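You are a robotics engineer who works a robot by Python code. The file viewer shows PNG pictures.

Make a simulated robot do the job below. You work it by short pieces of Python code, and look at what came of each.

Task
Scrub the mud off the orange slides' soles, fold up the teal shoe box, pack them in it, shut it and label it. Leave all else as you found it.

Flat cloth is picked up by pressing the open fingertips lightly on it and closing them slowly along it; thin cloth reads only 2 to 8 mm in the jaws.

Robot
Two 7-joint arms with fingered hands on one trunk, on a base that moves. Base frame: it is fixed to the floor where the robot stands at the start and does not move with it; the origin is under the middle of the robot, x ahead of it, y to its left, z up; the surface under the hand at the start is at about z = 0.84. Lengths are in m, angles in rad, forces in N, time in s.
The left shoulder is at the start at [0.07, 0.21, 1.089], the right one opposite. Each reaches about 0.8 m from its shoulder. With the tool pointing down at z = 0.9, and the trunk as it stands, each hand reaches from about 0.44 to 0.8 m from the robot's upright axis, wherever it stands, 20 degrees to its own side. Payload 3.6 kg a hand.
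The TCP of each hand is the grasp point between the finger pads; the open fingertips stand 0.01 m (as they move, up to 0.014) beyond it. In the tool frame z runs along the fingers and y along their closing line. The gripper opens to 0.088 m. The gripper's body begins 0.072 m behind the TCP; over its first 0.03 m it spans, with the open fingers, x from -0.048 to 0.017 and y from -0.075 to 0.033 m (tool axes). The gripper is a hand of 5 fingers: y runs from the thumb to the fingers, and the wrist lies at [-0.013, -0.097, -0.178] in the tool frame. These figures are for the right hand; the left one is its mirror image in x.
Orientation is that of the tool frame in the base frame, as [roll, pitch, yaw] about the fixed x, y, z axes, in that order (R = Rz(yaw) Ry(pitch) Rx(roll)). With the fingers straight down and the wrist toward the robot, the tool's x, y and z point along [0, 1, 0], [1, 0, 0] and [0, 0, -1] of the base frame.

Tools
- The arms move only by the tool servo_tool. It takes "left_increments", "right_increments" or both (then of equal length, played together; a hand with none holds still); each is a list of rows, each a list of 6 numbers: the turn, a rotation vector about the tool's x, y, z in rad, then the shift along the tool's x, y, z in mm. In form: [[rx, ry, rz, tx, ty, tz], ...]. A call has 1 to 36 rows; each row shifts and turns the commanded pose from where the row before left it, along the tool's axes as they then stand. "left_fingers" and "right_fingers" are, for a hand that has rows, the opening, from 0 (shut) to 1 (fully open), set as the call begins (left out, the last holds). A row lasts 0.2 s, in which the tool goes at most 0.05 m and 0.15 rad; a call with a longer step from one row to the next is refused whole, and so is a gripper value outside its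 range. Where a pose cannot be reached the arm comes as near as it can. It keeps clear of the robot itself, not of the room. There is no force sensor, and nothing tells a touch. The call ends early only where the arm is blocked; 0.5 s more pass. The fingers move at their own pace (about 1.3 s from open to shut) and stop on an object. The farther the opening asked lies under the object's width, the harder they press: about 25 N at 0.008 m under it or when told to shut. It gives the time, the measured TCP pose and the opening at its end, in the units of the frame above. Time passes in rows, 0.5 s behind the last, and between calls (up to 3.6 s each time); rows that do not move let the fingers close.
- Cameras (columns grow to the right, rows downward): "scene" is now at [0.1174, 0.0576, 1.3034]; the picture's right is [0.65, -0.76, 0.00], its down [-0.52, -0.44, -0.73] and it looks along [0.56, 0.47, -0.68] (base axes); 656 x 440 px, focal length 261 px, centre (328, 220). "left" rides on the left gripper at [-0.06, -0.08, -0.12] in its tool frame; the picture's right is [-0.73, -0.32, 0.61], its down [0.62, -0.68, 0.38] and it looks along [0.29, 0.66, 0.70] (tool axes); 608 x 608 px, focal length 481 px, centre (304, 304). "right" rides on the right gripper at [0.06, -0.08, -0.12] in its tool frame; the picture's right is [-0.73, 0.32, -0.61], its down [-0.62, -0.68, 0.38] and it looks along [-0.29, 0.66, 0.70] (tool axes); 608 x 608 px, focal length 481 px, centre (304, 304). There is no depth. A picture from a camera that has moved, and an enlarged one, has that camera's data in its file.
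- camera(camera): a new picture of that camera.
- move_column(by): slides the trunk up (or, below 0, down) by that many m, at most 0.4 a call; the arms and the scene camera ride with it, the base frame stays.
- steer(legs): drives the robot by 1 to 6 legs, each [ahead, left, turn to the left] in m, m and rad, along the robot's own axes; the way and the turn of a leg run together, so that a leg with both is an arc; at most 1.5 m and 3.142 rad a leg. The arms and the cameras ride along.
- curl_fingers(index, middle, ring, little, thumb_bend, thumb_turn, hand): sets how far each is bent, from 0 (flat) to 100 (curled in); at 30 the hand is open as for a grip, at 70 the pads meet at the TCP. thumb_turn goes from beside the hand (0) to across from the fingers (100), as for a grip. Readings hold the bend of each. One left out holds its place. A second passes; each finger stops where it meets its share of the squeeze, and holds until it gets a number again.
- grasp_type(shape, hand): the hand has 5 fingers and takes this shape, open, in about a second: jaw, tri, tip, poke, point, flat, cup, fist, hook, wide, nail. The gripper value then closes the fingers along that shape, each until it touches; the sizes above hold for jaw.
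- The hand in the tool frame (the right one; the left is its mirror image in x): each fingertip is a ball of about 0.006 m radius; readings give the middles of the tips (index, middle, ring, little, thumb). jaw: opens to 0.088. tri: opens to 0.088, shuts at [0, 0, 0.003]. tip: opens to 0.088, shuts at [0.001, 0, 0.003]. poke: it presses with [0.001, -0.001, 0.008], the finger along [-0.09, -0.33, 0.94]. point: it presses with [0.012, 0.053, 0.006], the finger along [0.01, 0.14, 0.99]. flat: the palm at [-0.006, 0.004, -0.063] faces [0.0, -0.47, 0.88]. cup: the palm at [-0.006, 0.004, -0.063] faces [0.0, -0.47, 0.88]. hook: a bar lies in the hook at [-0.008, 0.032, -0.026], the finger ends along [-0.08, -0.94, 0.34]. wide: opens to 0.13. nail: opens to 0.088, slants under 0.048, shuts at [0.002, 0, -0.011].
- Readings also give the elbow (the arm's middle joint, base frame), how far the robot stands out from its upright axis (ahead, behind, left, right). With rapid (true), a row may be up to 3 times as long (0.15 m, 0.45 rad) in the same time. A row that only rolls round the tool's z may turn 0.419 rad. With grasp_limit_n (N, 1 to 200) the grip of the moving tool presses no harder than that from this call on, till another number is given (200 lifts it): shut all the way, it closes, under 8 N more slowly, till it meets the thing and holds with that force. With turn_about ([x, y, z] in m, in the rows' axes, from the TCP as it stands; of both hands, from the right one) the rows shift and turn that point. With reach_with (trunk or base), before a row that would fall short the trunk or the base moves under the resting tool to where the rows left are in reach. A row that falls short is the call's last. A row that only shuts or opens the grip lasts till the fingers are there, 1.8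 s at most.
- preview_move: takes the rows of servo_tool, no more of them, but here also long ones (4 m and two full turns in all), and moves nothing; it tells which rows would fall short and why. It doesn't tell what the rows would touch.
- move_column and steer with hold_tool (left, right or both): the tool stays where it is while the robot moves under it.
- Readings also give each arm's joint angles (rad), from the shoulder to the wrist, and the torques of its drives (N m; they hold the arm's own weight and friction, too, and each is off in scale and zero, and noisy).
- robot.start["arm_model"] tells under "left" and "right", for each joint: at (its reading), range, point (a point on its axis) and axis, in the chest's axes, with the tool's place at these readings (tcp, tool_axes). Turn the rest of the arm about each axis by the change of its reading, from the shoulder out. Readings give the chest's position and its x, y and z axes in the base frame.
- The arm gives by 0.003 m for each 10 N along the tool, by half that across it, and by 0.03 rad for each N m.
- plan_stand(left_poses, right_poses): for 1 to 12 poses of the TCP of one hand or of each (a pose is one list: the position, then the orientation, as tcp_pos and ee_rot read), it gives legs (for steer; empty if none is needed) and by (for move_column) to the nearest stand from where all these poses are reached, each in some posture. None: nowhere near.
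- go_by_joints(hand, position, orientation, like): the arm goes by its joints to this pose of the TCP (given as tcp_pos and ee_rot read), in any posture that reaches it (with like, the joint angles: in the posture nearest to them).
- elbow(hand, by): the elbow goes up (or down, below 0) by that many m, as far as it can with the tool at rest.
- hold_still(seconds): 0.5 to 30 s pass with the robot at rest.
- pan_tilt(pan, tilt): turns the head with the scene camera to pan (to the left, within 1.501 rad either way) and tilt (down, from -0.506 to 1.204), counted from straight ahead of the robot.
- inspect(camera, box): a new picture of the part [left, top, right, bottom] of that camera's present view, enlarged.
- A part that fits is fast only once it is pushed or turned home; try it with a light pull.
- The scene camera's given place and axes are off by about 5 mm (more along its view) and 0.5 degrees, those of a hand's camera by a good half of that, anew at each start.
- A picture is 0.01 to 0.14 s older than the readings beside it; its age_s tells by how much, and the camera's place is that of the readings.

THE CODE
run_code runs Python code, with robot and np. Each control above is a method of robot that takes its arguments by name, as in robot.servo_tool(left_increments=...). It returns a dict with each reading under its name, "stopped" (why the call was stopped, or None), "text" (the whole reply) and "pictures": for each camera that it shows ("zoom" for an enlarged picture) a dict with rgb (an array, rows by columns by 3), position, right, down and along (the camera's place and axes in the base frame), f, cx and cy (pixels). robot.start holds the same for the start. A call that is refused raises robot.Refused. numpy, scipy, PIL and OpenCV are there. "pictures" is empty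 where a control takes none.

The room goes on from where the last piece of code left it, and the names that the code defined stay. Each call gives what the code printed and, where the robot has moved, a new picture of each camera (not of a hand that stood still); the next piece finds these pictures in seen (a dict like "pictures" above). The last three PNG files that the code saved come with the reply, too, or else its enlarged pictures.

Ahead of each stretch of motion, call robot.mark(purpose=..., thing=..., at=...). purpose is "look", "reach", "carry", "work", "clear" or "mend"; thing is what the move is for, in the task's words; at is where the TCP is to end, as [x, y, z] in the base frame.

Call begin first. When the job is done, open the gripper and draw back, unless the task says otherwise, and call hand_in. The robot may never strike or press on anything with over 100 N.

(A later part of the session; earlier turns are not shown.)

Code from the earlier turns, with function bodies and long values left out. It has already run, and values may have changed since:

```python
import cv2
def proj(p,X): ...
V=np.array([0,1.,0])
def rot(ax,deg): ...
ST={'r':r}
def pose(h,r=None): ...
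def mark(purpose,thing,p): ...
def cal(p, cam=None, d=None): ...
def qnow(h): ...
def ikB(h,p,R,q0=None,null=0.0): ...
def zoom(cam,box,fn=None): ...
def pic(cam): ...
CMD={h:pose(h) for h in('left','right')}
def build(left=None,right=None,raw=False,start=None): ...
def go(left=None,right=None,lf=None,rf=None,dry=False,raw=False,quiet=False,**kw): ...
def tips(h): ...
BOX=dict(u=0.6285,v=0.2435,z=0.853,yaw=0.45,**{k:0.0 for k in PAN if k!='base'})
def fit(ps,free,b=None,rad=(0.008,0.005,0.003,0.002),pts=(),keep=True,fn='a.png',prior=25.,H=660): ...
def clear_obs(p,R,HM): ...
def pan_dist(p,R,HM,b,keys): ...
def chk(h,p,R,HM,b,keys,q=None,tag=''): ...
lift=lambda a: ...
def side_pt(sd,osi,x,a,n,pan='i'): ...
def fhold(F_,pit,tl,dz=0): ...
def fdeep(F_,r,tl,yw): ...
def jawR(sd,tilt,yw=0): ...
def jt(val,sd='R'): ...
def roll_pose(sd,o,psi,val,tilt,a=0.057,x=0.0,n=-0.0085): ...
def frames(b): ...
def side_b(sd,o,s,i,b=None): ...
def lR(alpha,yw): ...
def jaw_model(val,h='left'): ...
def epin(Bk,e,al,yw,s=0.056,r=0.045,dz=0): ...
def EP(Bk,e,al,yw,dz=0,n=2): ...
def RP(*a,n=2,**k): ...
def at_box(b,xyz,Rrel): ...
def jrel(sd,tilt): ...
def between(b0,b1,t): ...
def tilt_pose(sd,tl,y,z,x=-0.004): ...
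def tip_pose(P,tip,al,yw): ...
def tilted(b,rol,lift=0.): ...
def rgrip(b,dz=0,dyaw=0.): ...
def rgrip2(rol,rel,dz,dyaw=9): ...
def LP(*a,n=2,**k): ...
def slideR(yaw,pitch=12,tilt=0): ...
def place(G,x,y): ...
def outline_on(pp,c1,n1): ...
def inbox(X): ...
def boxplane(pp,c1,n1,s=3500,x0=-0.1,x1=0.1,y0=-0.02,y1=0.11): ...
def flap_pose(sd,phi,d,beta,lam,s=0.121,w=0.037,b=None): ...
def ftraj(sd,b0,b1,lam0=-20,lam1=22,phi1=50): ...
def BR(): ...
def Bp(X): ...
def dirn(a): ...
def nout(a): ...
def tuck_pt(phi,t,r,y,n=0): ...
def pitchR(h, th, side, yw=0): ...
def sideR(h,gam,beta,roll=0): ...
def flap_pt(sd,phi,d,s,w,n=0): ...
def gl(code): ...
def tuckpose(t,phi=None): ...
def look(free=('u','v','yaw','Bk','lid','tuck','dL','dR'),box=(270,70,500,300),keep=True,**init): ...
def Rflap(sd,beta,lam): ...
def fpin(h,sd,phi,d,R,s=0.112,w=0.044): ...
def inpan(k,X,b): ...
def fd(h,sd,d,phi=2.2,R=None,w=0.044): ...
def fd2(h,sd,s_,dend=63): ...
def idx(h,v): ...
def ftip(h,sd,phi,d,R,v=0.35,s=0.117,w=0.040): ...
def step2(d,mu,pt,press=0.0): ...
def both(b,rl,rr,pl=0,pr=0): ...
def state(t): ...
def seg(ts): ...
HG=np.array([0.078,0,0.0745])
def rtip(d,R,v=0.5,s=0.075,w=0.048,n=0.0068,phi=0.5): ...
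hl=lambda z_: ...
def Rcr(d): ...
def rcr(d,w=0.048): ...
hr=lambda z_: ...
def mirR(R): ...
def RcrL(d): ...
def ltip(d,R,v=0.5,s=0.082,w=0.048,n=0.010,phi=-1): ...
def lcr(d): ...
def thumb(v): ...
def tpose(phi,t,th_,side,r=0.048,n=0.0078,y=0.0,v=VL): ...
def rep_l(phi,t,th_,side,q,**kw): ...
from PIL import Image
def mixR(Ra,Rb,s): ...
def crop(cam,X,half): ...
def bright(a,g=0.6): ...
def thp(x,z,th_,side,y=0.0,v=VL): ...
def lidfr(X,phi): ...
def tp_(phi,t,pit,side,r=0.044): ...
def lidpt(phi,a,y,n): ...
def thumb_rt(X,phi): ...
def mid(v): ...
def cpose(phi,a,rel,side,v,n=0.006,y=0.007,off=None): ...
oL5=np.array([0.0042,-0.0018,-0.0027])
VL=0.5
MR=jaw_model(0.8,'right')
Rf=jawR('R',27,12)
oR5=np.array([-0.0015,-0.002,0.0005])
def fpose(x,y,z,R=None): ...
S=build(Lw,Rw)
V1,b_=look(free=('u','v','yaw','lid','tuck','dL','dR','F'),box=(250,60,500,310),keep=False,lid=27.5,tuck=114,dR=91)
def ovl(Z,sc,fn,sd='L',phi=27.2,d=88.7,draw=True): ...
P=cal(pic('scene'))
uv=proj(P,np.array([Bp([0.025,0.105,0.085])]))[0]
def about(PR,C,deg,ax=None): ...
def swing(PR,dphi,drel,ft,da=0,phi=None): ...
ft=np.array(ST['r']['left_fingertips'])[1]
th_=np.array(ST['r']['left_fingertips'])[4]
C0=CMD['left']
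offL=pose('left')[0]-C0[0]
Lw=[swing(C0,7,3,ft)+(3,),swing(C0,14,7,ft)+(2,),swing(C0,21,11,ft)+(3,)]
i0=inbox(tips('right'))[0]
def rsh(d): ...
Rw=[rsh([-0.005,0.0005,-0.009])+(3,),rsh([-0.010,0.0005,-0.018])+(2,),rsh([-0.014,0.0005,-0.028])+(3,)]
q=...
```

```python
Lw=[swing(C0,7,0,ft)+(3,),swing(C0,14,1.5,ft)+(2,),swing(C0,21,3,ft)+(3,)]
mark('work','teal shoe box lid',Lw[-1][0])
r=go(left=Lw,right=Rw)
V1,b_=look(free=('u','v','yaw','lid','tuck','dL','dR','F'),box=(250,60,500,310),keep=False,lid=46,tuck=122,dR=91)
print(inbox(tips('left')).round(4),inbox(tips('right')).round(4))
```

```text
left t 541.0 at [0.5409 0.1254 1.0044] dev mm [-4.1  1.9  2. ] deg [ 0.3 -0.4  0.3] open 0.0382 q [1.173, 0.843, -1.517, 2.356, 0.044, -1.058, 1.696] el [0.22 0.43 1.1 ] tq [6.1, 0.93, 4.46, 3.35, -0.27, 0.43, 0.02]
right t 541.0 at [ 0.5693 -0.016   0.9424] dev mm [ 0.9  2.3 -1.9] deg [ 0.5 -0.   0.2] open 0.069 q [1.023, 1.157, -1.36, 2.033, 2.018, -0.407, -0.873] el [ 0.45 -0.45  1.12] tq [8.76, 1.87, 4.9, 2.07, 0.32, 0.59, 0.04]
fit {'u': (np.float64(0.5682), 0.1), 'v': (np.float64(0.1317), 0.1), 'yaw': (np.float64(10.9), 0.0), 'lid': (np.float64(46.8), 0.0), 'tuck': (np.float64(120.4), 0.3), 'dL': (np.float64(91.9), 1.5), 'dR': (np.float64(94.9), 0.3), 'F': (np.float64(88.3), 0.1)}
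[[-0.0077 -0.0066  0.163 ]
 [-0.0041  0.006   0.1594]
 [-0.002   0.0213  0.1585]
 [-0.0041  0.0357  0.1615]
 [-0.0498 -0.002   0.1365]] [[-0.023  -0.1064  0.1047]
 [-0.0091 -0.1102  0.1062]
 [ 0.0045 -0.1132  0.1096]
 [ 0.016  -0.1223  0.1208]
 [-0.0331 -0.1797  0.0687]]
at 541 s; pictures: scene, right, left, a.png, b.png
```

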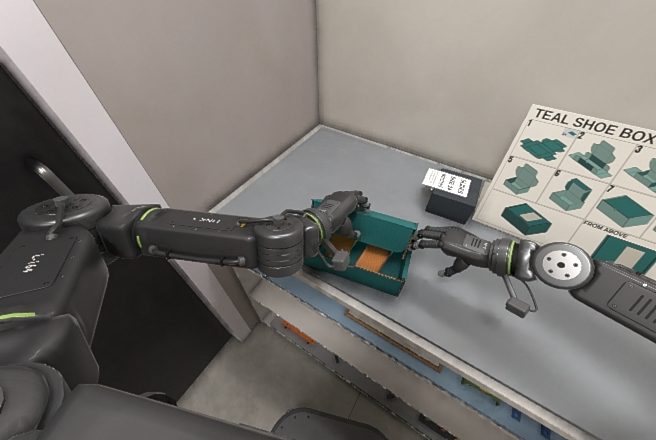

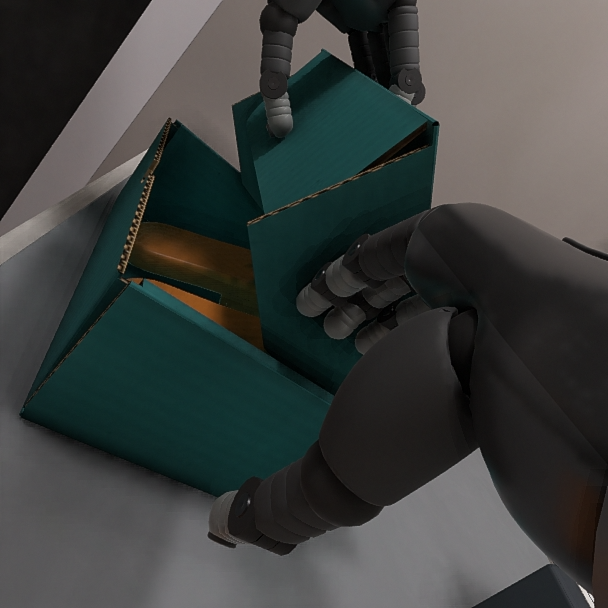

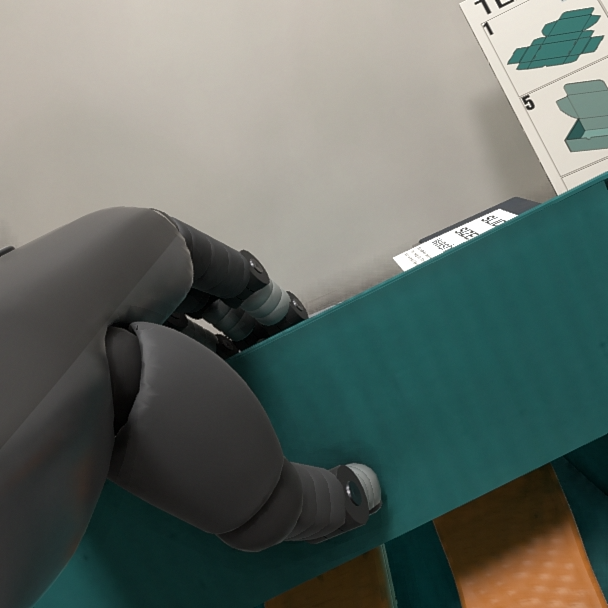

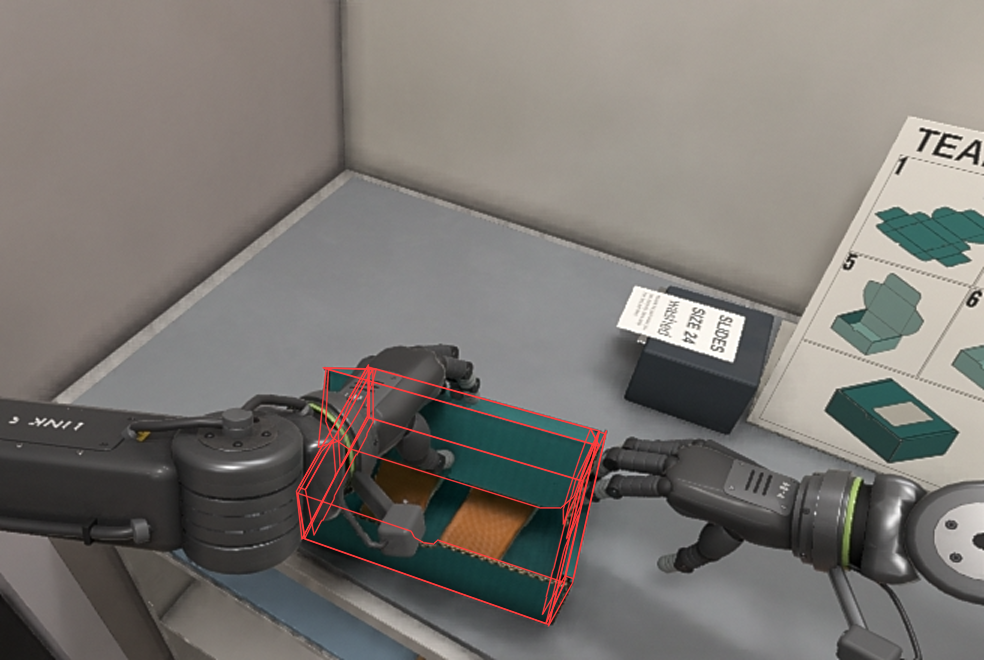

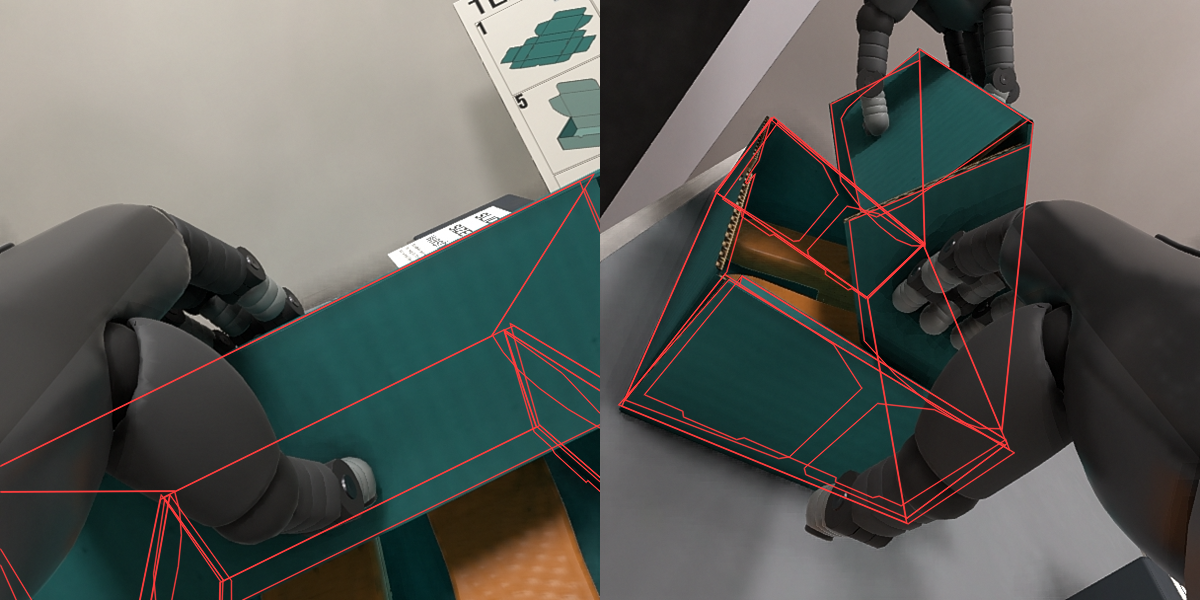

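```python
BOX.update(b_);phi0=47.3
ft=np.array(ST['r']['left_fingertips'])[1];th_=np.array(ST['r']['left_fingertips'])[4];print(ft,th_)
C0=CMD['left'];offL=pose('left')[0]-C0[0];M44=jaw_model(0.43,'left')
print(lidfr(inbox(tips('left')),phi0).round(4),thumb_rt(inbox(tips('left'))[4],phi0), 'pitch',np.degrees(np.arctan2(*(BR().T@C0[1][:,1])[[2,0]])))
q=qnow('left')
for dphi,drel in[(0,0),(8,2),(16,5),(20,7),(23,9),(23,14),(25,14)]:
    p,R=swing(C0,dphi,drel,ft);q,e,J=ikB('left',p,R,q);ph=phi0+dphi;rt=thumb_rt(inbox(p+offL+R@th_),ph)
    print(ph,round(e,4),q.round(2),J[3].round(2),lidfr(inbox((p+offL+R@ft)[None]),ph).round(4),rt,inbox(p+offL+R@th_).round(4),pan_dist(p+offL,R,M44[29:],BOX,['F']),'tip',tuck_pt(ph,rt[1]-3,0.069,0).round(4),clear_obs(p,R,M44)['mat'])
print('final press')
for v in (0.5,0.65):
  M=jaw_model(v,'left')
  for ph,pit in[(70,43),(72,32),(76,20),(82,12),(90,8),(90,15),(90,20)]:
    p,R=cpose(ph,-0.036,ph-pit,20,v,off=-offL);q,e,J=ikB('left',p,R,q);X=inbox(p+offL+M[:,:3]@R.T)
    print(v,ph,pit,round(e,4),q.round(2),X[29].round(4),pan_dist(p+offL,R,M[29:],dict(BOX,lid=ph-0.5,tuck=95),['F','lid','tuck']),lidfr(X[[0,5,10,15]],ph)[:,2].round(4))
```

```text
[0.0085 0.0248 0.0029] [-0.0003 -0.0262  0.0028]
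[[-0.0323 -0.007   0.0072]
 [-0.0375  0.0055  0.0071]
 [-0.0398  0.0208  0.0079]
 [-0.0362  0.0352  0.0088]
 [-0.0194 -0.0021 -0.0408]] (0.0445, 125.4) pitch 30.002148376664202
47.3 0.0001 [ 1.18  0.84 -1.51  2.33  0.06 -1.03  1.7 ] [0.22 0.42 1.1 ] [[-0.0377  0.0055  0.007 ]] (0.0444, 125.2) [-0.0494 -0.002   0.1366] {'F': (0.063, 0)} tip [-0.0485  0.      0.1118] 0.13
55.3 0.0 [ 1.07  0.85 -1.54  2.35 -0.2  -1.03  1.75] [0.21 0.42 1.08] [[-0.0376  0.0055  0.0076]] (0.0425, 124.3) [-0.0576 -0.002   0.1203] {'F': (0.045, 0)} tip [-0.0535  0.      0.0939] 0.113
63.3 0.0 [ 0.97  0.86 -1.56  2.34 -0.43 -1.01  1.81] [0.2  0.42 1.06] [[-0.0376  0.0055  0.0082]] (0.0399, 122.7) [-0.0641 -0.002   0.1036] {'F': (0.028, 0)} tip [-0.0569  0.      0.0752] 0.097
67.3 0.0 [ 0.92  0.86 -1.57  2.33 -0.53 -1.01  1.84] [0.19 0.42 1.05] [[-0.0376  0.0055  0.0085]] (0.0383, 121.6) [-0.0668 -0.002   0.0953] {'F': (0.02, 0)} tip [-0.0579  0.      0.0657] 0.088
70.3 0.0 [ 0.9   0.86 -1.57  2.31 -0.58 -1.    1.86] [0.19 0.42 1.05] [[-0.0376  0.0055  0.0087]] (0.0367, 120.5) [-0.0687 -0.002   0.0892] {'F': (0.014, 0)} tip [-0.0586  0.      0.0584] 0.082
70.3 0.0 [ 0.95  0.86 -1.57  2.34 -0.42 -1.02  1.81] [0.19 0.42 1.06] [[-0.0376  0.0055  0.0087]] (0.0333, 117.0) [-0.0715 -0.002   0.0928] {'F': (0.016, 0)} tip [-0.0628  0.      0.0579] 0.086
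72.3 0.0 [ 0.92  0.86 -1.57  2.33 -0.5  -1.01  1.83] [0.19 0.42 1.05] [[-0.0376  0.0055  0.0088]] (0.0331, 117.1) [-0.0719 -0.002   0.0877] {'F': (0.011, 0)} tip [-0.062   0.      0.0531] 0.081
final press
0.5 70 43 0.0 [ 0.89  0.84 -1.58  2.34 -0.56 -1.08  1.82] [-0.0766 -0.0009  0.0854] {'F': (0.007, 0), 'lid': (0.028, 3), 'tuck': (-0.007, 0)} [0.0076 0.0054 0.0045 0.009 ]
0.5 72 32 0.0002 [ 0.99  0.85 -1.55  2.38 -0.21 -1.11  1.73] [-0.0841 -0.0009  0.0907] {'F': (0.011, 0), 'lid': (0.025, 2), 'tuck': (-0.0, 0)} [0.0087 0.0057 0.0044 0.0097]
0.5 76 20 0.0 [ 1.1   0.83 -1.53  2.38  0.15 -1.14  1.66] [-0.0912 -0.0009  0.094 ] {'F': (0.016, 0), 'lid': (0.018, 0), 'tuck': (0.008, 0)} [0.01   0.006  0.0044 0.0104]
0.5 82 12 0.0 [ 1.15  0.82 -1.52  2.34  0.36 -1.14  1.63] [-0.0957 -0.0009  0.0897] {'F': (0.015, 0), 'lid': (0.014, 0), 'tuck': (0.012, 0)} [0.0108 0.0063 0.0044 0.0106]
0.5 90 8 0.0 [ 1.15  0.81 -1.53  2.31  0.43 -1.12  1.61] [-0.0981 -0.0009  0.0772] {'F': (0.011, 0), 'lid': (0.014, 0), 'tuck': (0.014, 0)} [0.0113 0.0065 0.0046 0.0107]
0.5 90 15 0.0 [ 1.08  0.82 -1.55  2.34  0.21 -1.11  1.66] [-0.0973 -0.0009  0.0703] {'F': (0.009, 0), 'lid': (0.013, 0), 'tuck': (0.013, 0)} [0.011  0.0064 0.0045 0.0107]
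0.5 90 20 0.0 [ 1.03  0.83 -1.56  2.35  0.04 -1.1   1.69] [-0.0962 -0.0009  0.0654] {'F': (0.007, 0), 'lid': (0.014, 0), 'tuck': (0.012, 0)} [0.0108 0.0063 0.0044 0.0106]
0.65 70 43 0.0001 [ 0.86  0.85 -1.58  2.34 -0.58 -1.08  1.81] [-0.0861 -0.0009  0.0766] {'F': (0.003, 0), 'lid': (0.036, 3), 'tuck': (-0.003, 0)} [0.0076 0.0054 0.0045 0.009 ]
0.65 72 32 0.0002 [ 0.96  0.85 -1.55  2.39 -0.23 -1.11  1.72] [-0.0951 -0.0009  0.0839] {'F': (0.011, 0), 'lid': (0.033, 3), 'tuck': (0.009, 0)} [0.0087 0.0057 0.0044 0.0097]
0.65 76 20 0.0 [ 1.07  0.84 -1.52  2.4   0.13 -1.15  1.66] [-0.1033 -0.0009  0.0896] {'F': (0.02, 0), 'lid': (0.03, 0), 'tuck': (0.019, 0)} [0.01   0.006  0.0044 0.0104]
0.65 82 12 0.0 [ 1.13  0.83 -1.51  2.36  0.34 -1.15  1.62] [-0.1084 -0.0009  0.087 ] {'F': (0.023, 0), 'lid': (0.027, 0), 'tuck': (0.025, 0)} [0.0108 0.0063 0.0044 0.0106]
0.65 90 8 0.0 [ 1.13  0.82 -1.52  2.33  0.41 -1.14  1.61] [-0.1109 -0.0009  0.0754] {'F': (0.023, 0), 'lid': (0.026, 0), 'tuck': (0.026, 0)} [0.0113 0.0065 0.0046 0.0107]
0.65 90 15 0.0 [ 1.06  0.83 -1.54  2.36  0.19 -1.12  1.66] [-0.1097 -0.0009  0.0669] {'F': (0.02, 0), 'lid': (0.026, 0), 'tuck': (0.026, 0)} [0.011  0.0064 0.0045 0.0107]
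0.65 90 20 0.0 [ 1.01  0.84 -1.56  2.36  0.03 -1.11  1.69] [-0.1083 -0.0009  0.061 ] {'F': (0.019, 0), 'lid': (0.026, 0), 'tuck': (0.025, 0)} [0.0108 0.0063 0.0044 0.0106]
at 541 s; pictures: none, as the robot has not moved
```

```python
Lw=[swing(C0,8,2,ft)+(3,),swing(C0,16,5,ft)+(2,),swing(C0,22,8,ft)+(3,)]
Rw=[rsh([-0.002,-0.001,-0.004])+(2,),rsh([-0.002,-0.022,0.006])+(3,),rsh([0.0,-0.055,0.03])+(3,)]
mark('work','teal shoe box lid',Lw[-1][0])
r=go(left=Lw,right=Rw)
V1,b_=look(free=('u','v','yaw','lid','tuck','dR','F'),box=(250,120,500,330),keep=False,lid=68,tuck=117,dR=88,dL=89)
print(inbox(tips('left')).round(4))
```

```text
left t 543.2 at [0.5183 0.1216 0.9617] dev mm [-4.3  2.4  0.2] deg [ 0.1 -0.1  0.1] open 0.0391 q [0.902, 0.859, -1.595, 2.325, -0.6, -1.023, 1.862] el [0.18 0.42 1.05] tq [5.86, 1.81, 3.56, 4.67, -0.17, 0.16, 0.05]
right t 543.2 at [ 0.5792 -0.0698  0.972 ] dev mm [ 0.5  2.5 -2.3] deg [ 0.4 -0.1  0.1] open 0.0693 q [0.948, 1.309, -1.213, 2.044, 2.239, -0.534, -1.063] el [ 0.42 -0.48  1.14] tq [7.58, 4.57, 5.06, 1.64, 0.38, 0.33, 0.07]
fit {'u': (np.float64(0.5682), 0.1), 'v': (np.float64(0.1316), 0.1), 'yaw': (np.float64(11.0), 0.0), 'lid': (np.float64(68.7), 0.0), 'tuck': (np.float64(114.9), 0.2), 'dR': (np.float64(86.0), 0.2), 'F': (np.float64(87.5), 0.1)}
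[[-0.0334 -0.0065  0.1249]
 [-0.0273  0.006   0.1232]
 [-0.0253  0.0204  0.1219]
 [-0.0291  0.0357  0.1244]
 [-0.0689  0.      0.0869]]
at 543 s; pictures: scene, right, left, a.png, b.png
```

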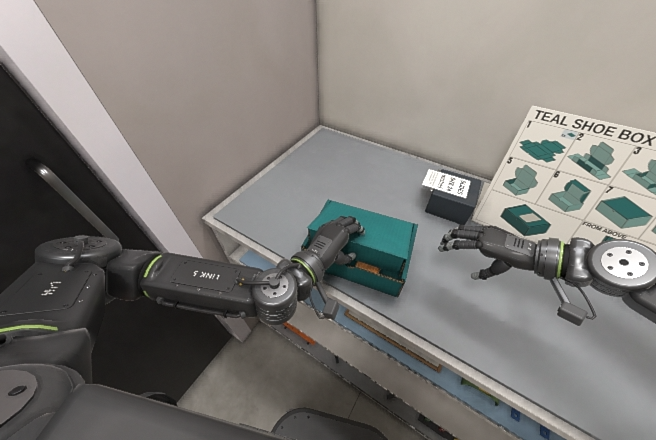

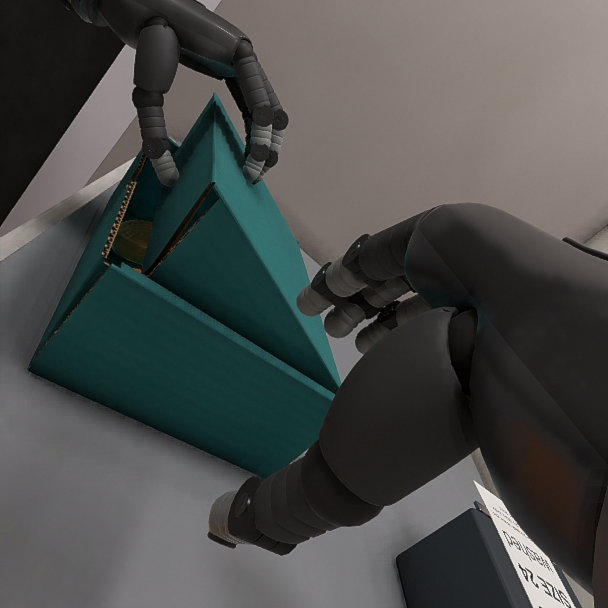

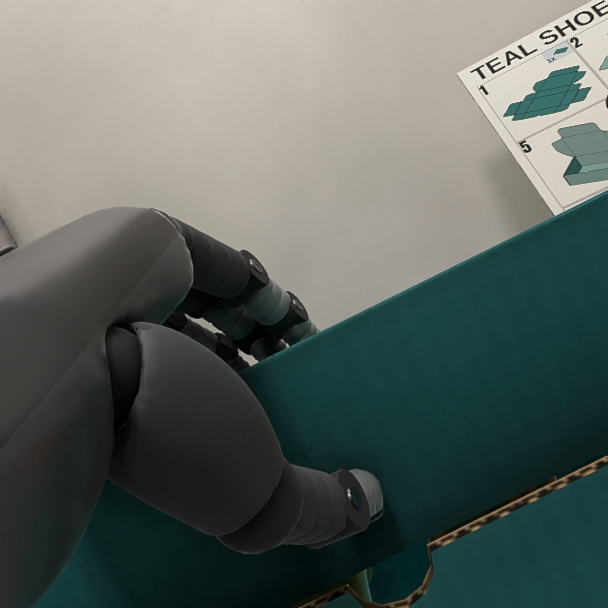

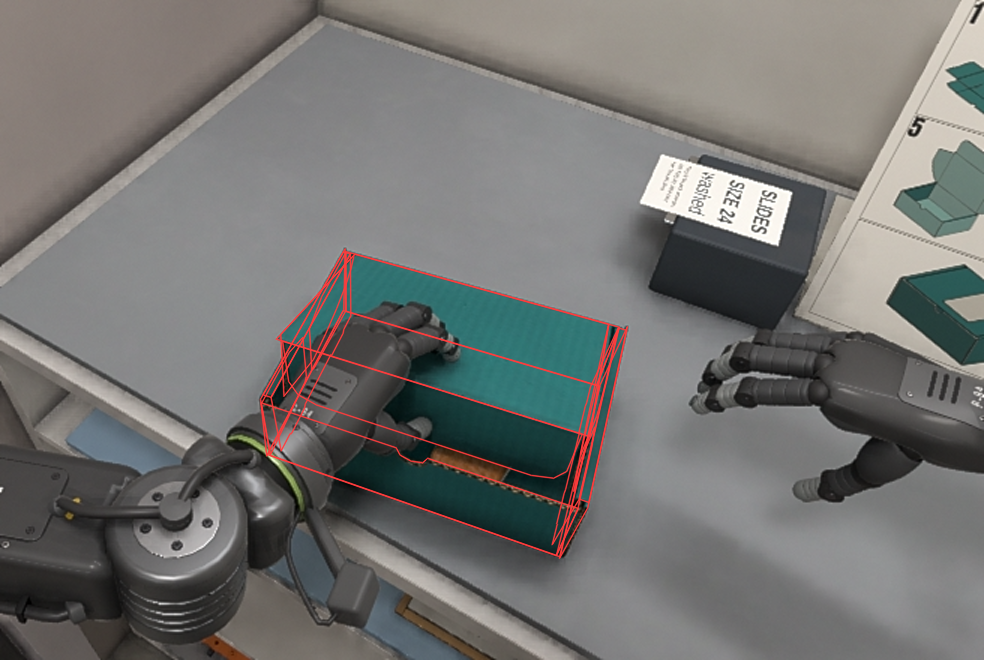

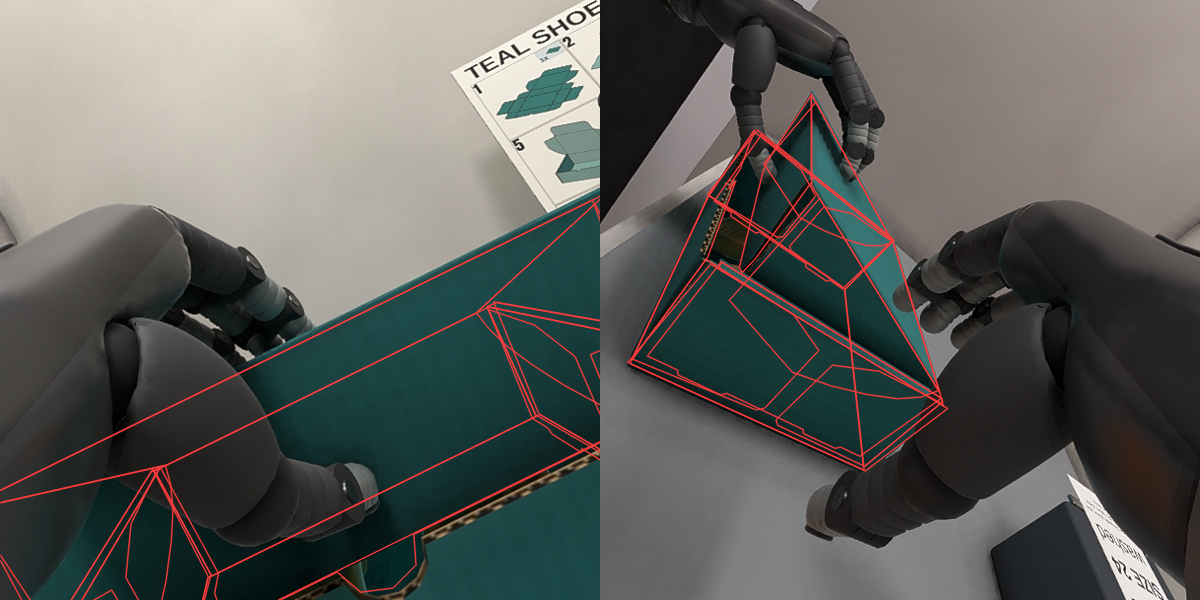

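```python
BOX.update(b_);phi0=69.2
ft=np.array(ST['r']['left_fingertips'])[1];th_=np.array(ST['r']['left_fingertips'])[4]
C0=CMD['left'];offL=pose('left')[0]-C0[0]
print(lidfr(inbox(tips('left')),phi0).round(4),'pitch',np.degrees(np.arctan2(*(BR().T@C0[1][:,1])[[2,0]])))
Lw=[swing(C0,2,12,ft,0.001,phi0)+(2,),swing(C0,6,27,ft,0.003,phi0)+(3,),swing(C0,13,41,ft,0.005,phi0)+(3,),swing(C0,19.5,50,ft,0.006,phi0)+(3,)]
S=build(Lw,None);q=qnow('left')
for p,R in S['left']:
    q,e,J=ikB('left',p,R,q);X=inbox(p+offL+np.array(ST['r']['left_fingertips'])@R.T)
    print(round(e,4),q.round(2),X[1].round(4),X[4].round(4),pan_dist(p+offL,R,M44[29:],BOX,['F']),round(np.degrees(np.arctan2(*(BR().T@R[:,1])[[2,0]]))))
```

```text
[[-0.0329 -0.0063  0.0075]
 [-0.0393  0.0062  0.0081]
 [-0.0416  0.0206  0.0076]
 [-0.0372  0.0359  0.0086]
 [-0.0132  0.0004 -0.0406]] pitch 44.003575009827
0.0 [ 0.95  0.86 -1.59  2.33 -0.45 -1.01  1.83] [-0.0282  0.0062  0.1218] [-0.0727  0.0004  0.089 ] {'F': (0.015, 0)} 40
0.0 [ 1.    0.86 -1.58  2.35 -0.28 -1.03  1.79] [-0.0298  0.0062  0.1198] [-0.0773  0.0004  0.0915] {'F': (0.015, 0)} 34
0.0 [ 1.04  0.86 -1.58  2.36 -0.15 -1.04  1.76] [-0.0313  0.0062  0.1177] [-0.0807  0.0004  0.0929] {'F': (0.016, 0)} 30
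0.0 [ 1.08  0.86 -1.58  2.36 -0.04 -1.05  1.74] [-0.0329  0.0062  0.1154] [-0.0838  0.0004  0.0938] {'F': (0.016, 0)} 26
0.0 [ 1.11  0.86 -1.57  2.36  0.06 -1.05  1.72] [-0.0347  0.0062  0.113 ] [-0.0866  0.0004  0.0942] {'F': (0.017, 0)} 23
0.0 [ 1.13  0.85 -1.57  2.36  0.13 -1.06  1.71] [-0.0367  0.0062  0.1094] [-0.0895  0.0004  0.0932] {'F': (0.016, 0)} 20
0.0 [ 1.15  0.85 -1.58  2.35  0.19 -1.06  1.7 ] [-0.0388  0.0062  0.1045] [-0.0923  0.0004  0.0906] {'F': (0.014, 0)} 18
0.0001 [ 1.15  0.85 -1.58  2.35  0.23 -1.06  1.69] [-0.0405  0.0062  0.0997] [-0.0944  0.0004  0.0874] {'F': (0.013, 0)} 16
0.0001 [ 1.15  0.85 -1.58  2.34  0.25 -1.05  1.69] [-0.0418  0.0062  0.0947] [-0.096   0.0004  0.0834] {'F': (0.011, 0)} 15
0.0 [ 1.15  0.84 -1.59  2.33  0.25 -1.05  1.69] [-0.043   0.0062  0.0895] [-0.0973  0.0004  0.0791] {'F': (0.009, 0)} 14
0.0 [ 1.15  0.84 -1.59  2.33  0.26 -1.04  1.69] [-0.0436  0.0062  0.0866] [-0.098   0.0004  0.0766] {'F': (0.009, 0)} 14
at 543 s; pictures: none, as the robot has not moved
```

```python
mark('work','teal shoe box lid',Lw[-1][0])
r=go(left=Lw)
V1,b_=look(free=('u','v','yaw','lid','F'),box=(250,140,480,330),keep=False,lid=88,tuck=91,dR=89,dL=89)
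print(inbox(tips('left')).round(4))
```

```text
left t 545.8 at [0.4975 0.1171 0.9395] dev mm [-5.4  1.8  0.5] deg [ 0.1 -0.4 -0.1] open 0.0439 q [1.126, 0.852, -1.574, 2.358, 0.241, -1.068, 1.684] el [0.21 0.43 1.09] tq [5.84, 2.49, 3.64, 3.09, -0.12, 0.26, 0.03]
fit {'u': (np.float64(0.567), 0.1), 'v': (np.float64(0.1307), 0.1), 'yaw': (np.float64(11.1), 0.0), 'lid': (np.float64(90.0), 0.0), 'F': (np.float64(88.2), 0.1)}
[[-0.0454 -0.0068  0.0933]
 [-0.0434  0.0062  0.0867]
 [-0.0424  0.0202  0.0853]
 [-0.0411  0.0354  0.0899]
 [-0.0997 -0.0012  0.0779]]
at 546 s; pictures: scene, left, a.png, b.png
```

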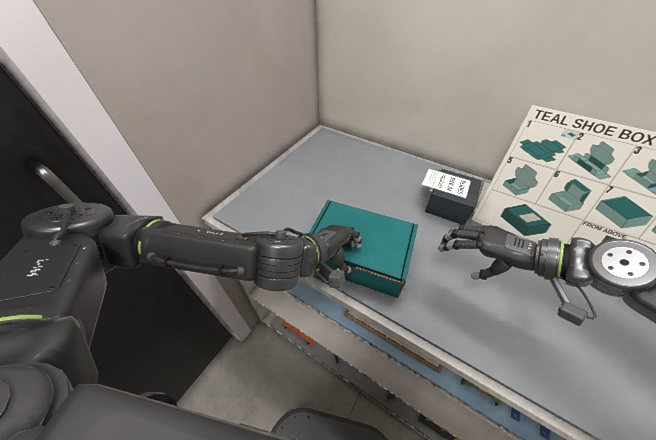

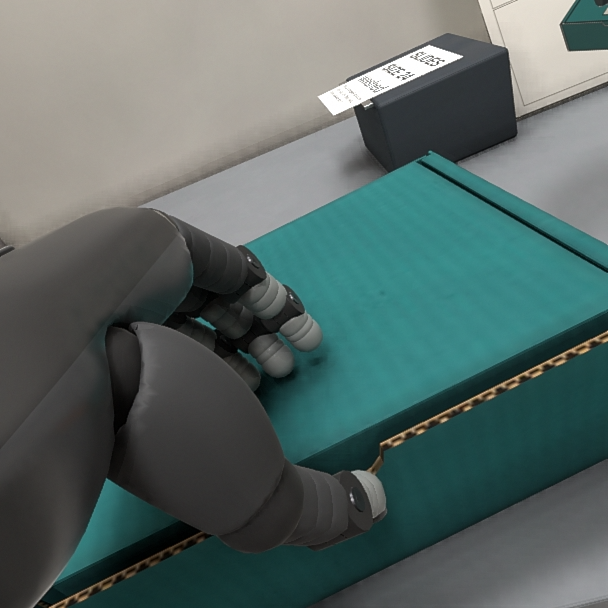

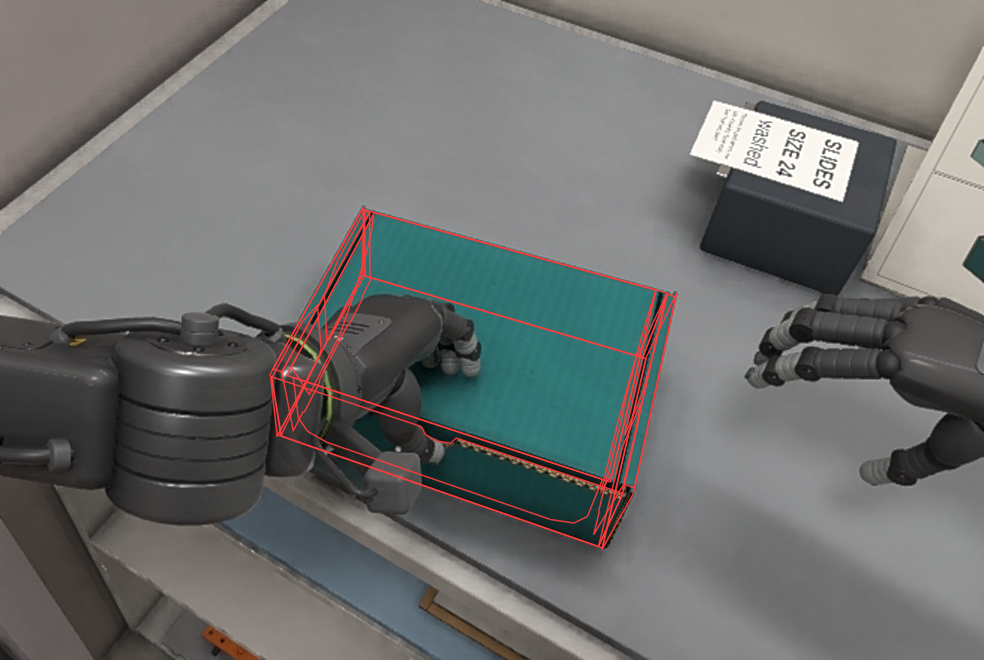

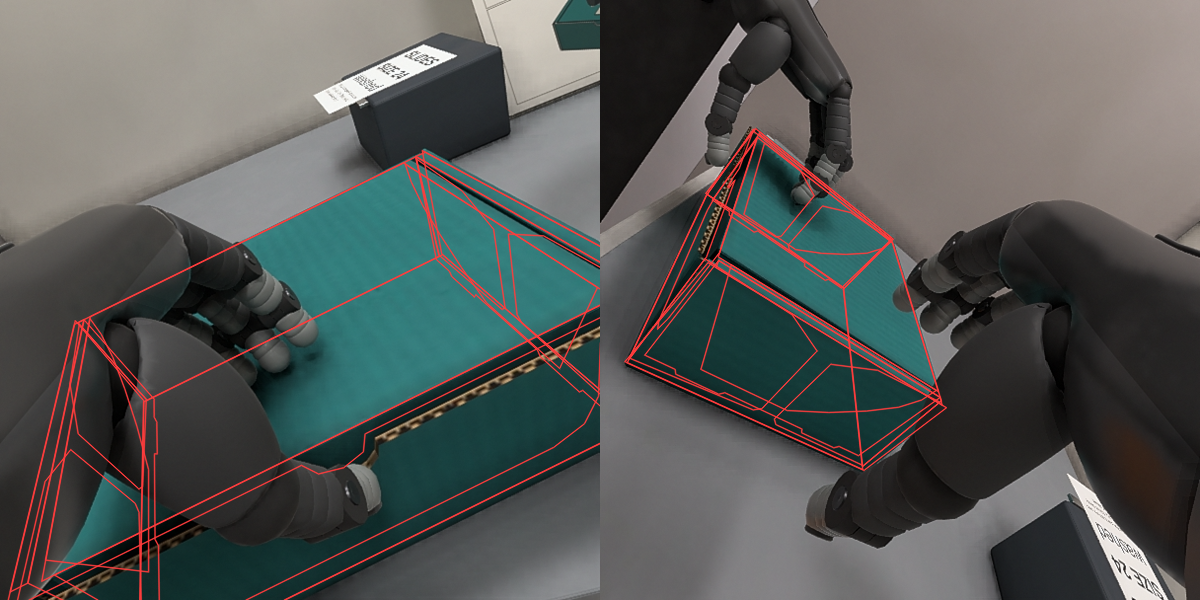

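```python
BOX.update(b_)
Z1=crop('right',Bp([-0.07,-0.105,0.06]),70);Z2=crop('scene',Bp([-0.07,-0.09,0.06]),28);Z3=crop('left',Bp([-0.075,-0.04,0.07]),90)
Image.fromarray(np.hstack([cv2.resize(bright(Z1['rgb'],0.6),(660,660)),cv2.resize(bright(Z3['rgb'],0.6),(660,660))])).save('a.png')
Image.fromarray(cv2.resize(bright(Z2['rgb'],0.7),None,fx=1.6,fy=1.6,interpolation=cv2.INTER_CUBIC)).save('b.png')
b2=fit((zoom('scene',[250,140,480,330]),pic('left'),pic('right'),Z1,Z2,Z3),['lid','F'],b=dict(BOX,lid=88,F=85),keep=False,fn='c.png')
```

```text
fit {'lid': (np.float64(93.0), 0.1), 'F': (np.float64(86.9), 0.1)}
at 546 s; pictures: a.png
```

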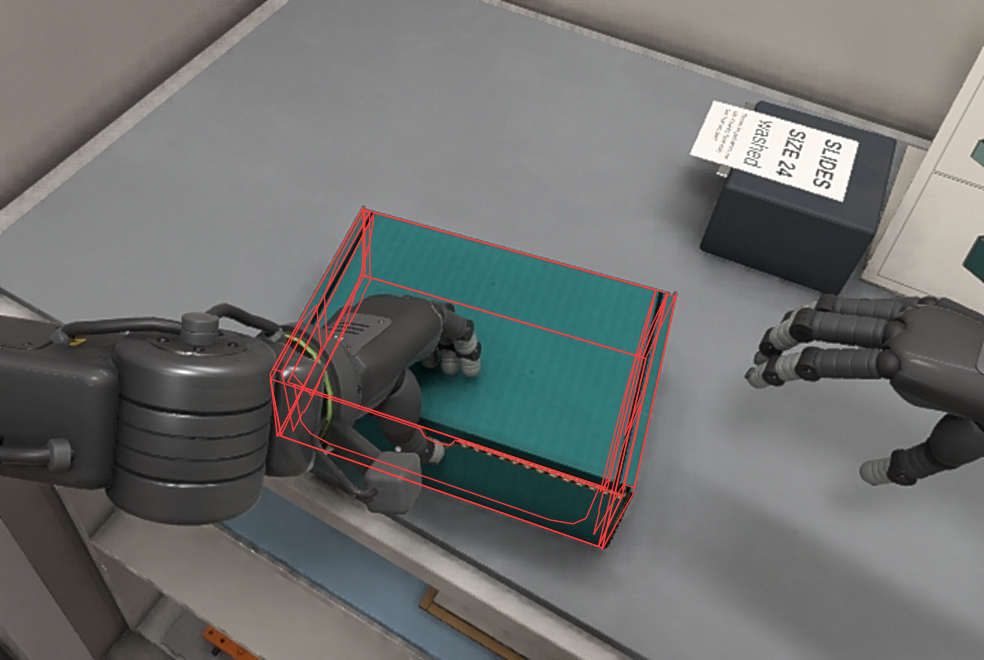

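```python
Image.fromarray(np.hstack([cv2.resize(bright(Z1['rgb'],0.6),(660,660)),cv2.resize(bright(Z3['rgb'],0.6),(660,660))])).save('d.png')
Image.fromarray(cv2.resize(bright(Z2['rgb'],0.7),None,fx=1.6,fy=1.6,interpolation=cv2.INTER_CUBIC)).save('e.png')
```

```text
at 546 s; pictures: d.png, e.png
```

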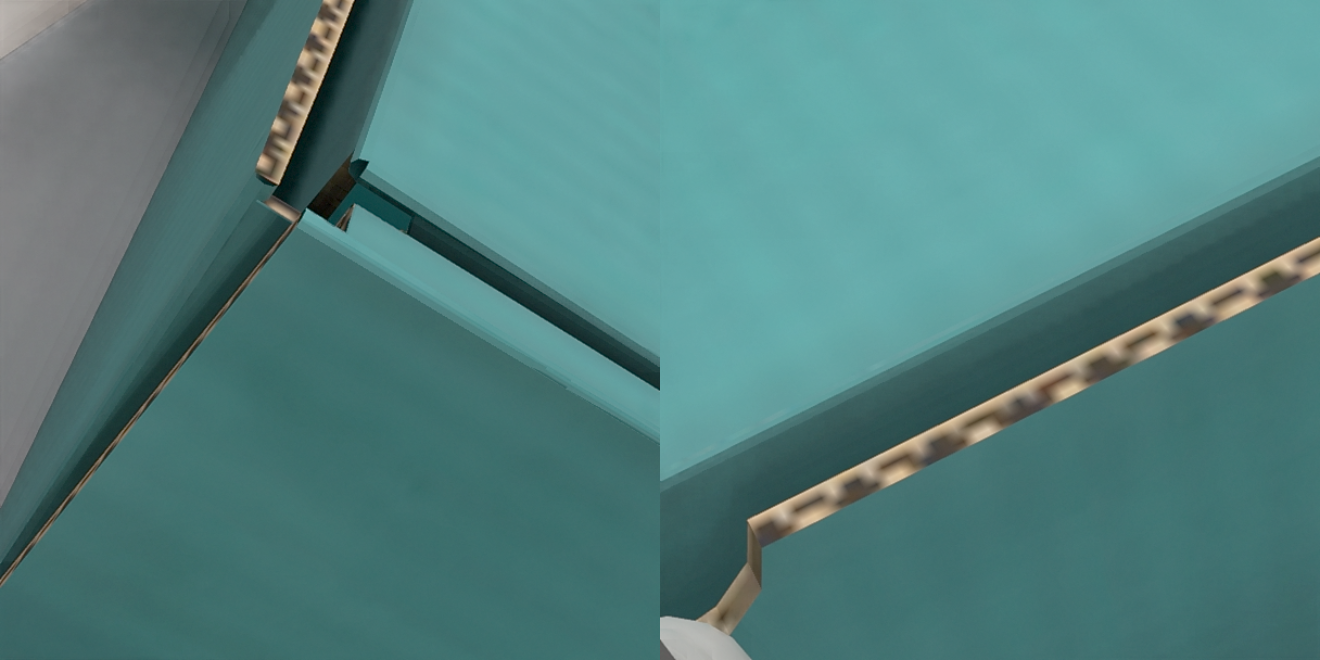

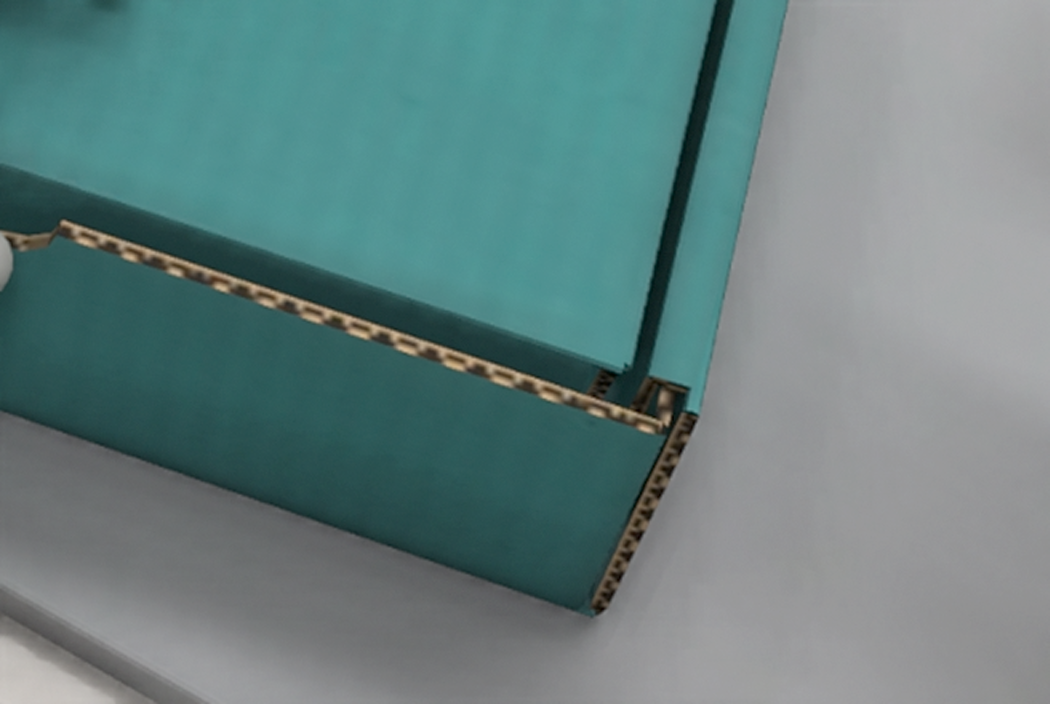

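```python
C1=CMD['left']
Lw=[(C1[0]+[0,0,-0.006],C1[1],3),(C1[0]+[0,0,-0.006],C1[1],3)]
mark('work','teal shoe box lid',Lw[-1][0])
r=go(left=Lw)
print(inbox(tips('left')).round(4), ST['r']['left_fingertips'])
Z1=crop('right',Bp([-0.07,-0.105,0.06]),70);Z3=crop('left',Bp([-0.075,-0.04,0.07]),90)
Image.fromarray(np.hstack([cv2.resize(bright(Z1['rgb'],0.6),(660,660)),cv2.resize(bright(Z3['rgb'],0.6),(660,660))])).save('d.png')
```

```text
left t 547.1 at [0.4991 0.1159 0.9356] dev mm [-3.7  0.6  2.6] deg [ 0.4 -0.7  0.1] open 0.0439 q [1.112, 0.846, -1.578, 2.347, 0.218, -1.066, 1.688] el [0.21 0.43 1.09] tq [5.04, 1.42, 3.17, 2.13, 0.01, 0.16, 0.06]
[[-0.0427 -0.0075  0.0896]
 [-0.0407  0.0055  0.083 ]
 [-0.0408  0.0197  0.081 ]
 [-0.0384  0.0347  0.0864]
 [-0.0969 -0.0019  0.0739]] [[-0.0052, 0.0277, 0.0025], [0.0094, 0.0278, 0.0039], [0.0233, 0.027, 0.0004], [0.0355, 0.0304, -0.0096], [-0.0001, -0.0288, 0.0024]]
at 547 s; pictures: scene, left, d.png
```

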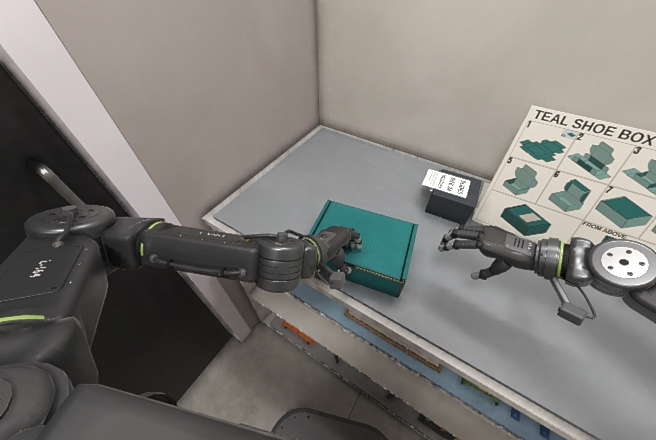

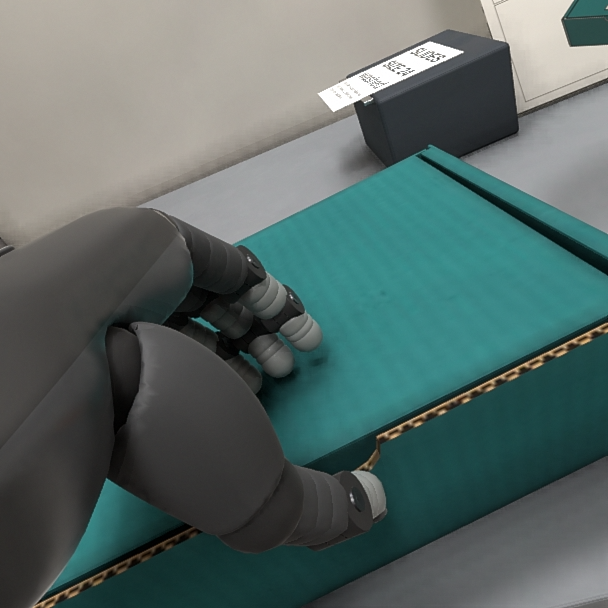

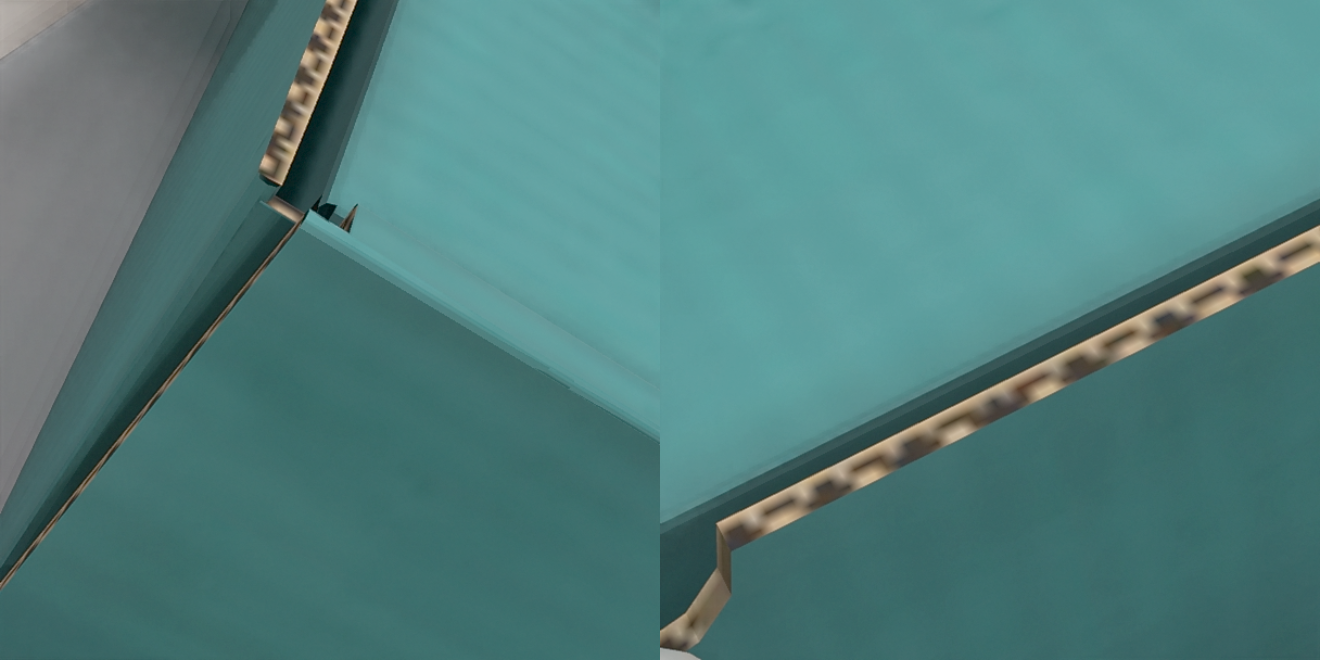

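```python
ZL=crop('left',np.array([0.845,0.03,0.92]),90);ZS=crop('scene',np.array([0.845,0.0,0.91]),32)
Image.fromarray(np.hstack([cv2.resize(ZL['rgb'],(660,660)),cv2.resize(ZS['rgb'],(984,660))])).save('a.png')
for n in ['CARD1','CARD2','X1','X2','K3','K5','K7','L4']:
    p=globals()[n];print(n,p.get('cam'),p['rgb'].shape,round(p['f']))
Image.fromarray(np.vstack([np.hstack([cv2.resize(globals()[n]['rgb'],(656,440)) for n in ns]) for ns in(['CARD1','CARD2'],['X1','X2'])])).save('b.png')
Image.fromarray(np.vstack([np.hstack([cv2.resize(globals()[n]['rgb'],(600,500)) for n in ns]) for ns in(['K3','K5'],['K7','L4'])])).save('c.png')
```

```text
CARD1 scene (440, 656, 3) 560
CARD2 scene (440, 656, 3) 1276
X1 scene (440, 656, 3) 957
X2 scene (440, 656, 3) 1713
K3 scene (440, 656, 3) 1351
K5 right (608, 608, 3) 1719
K7 scene (440, 656, 3) 2447
L4 left (608, 608, 3) 1008
at 547 s; pictures: a.png, b.png, c.png
```

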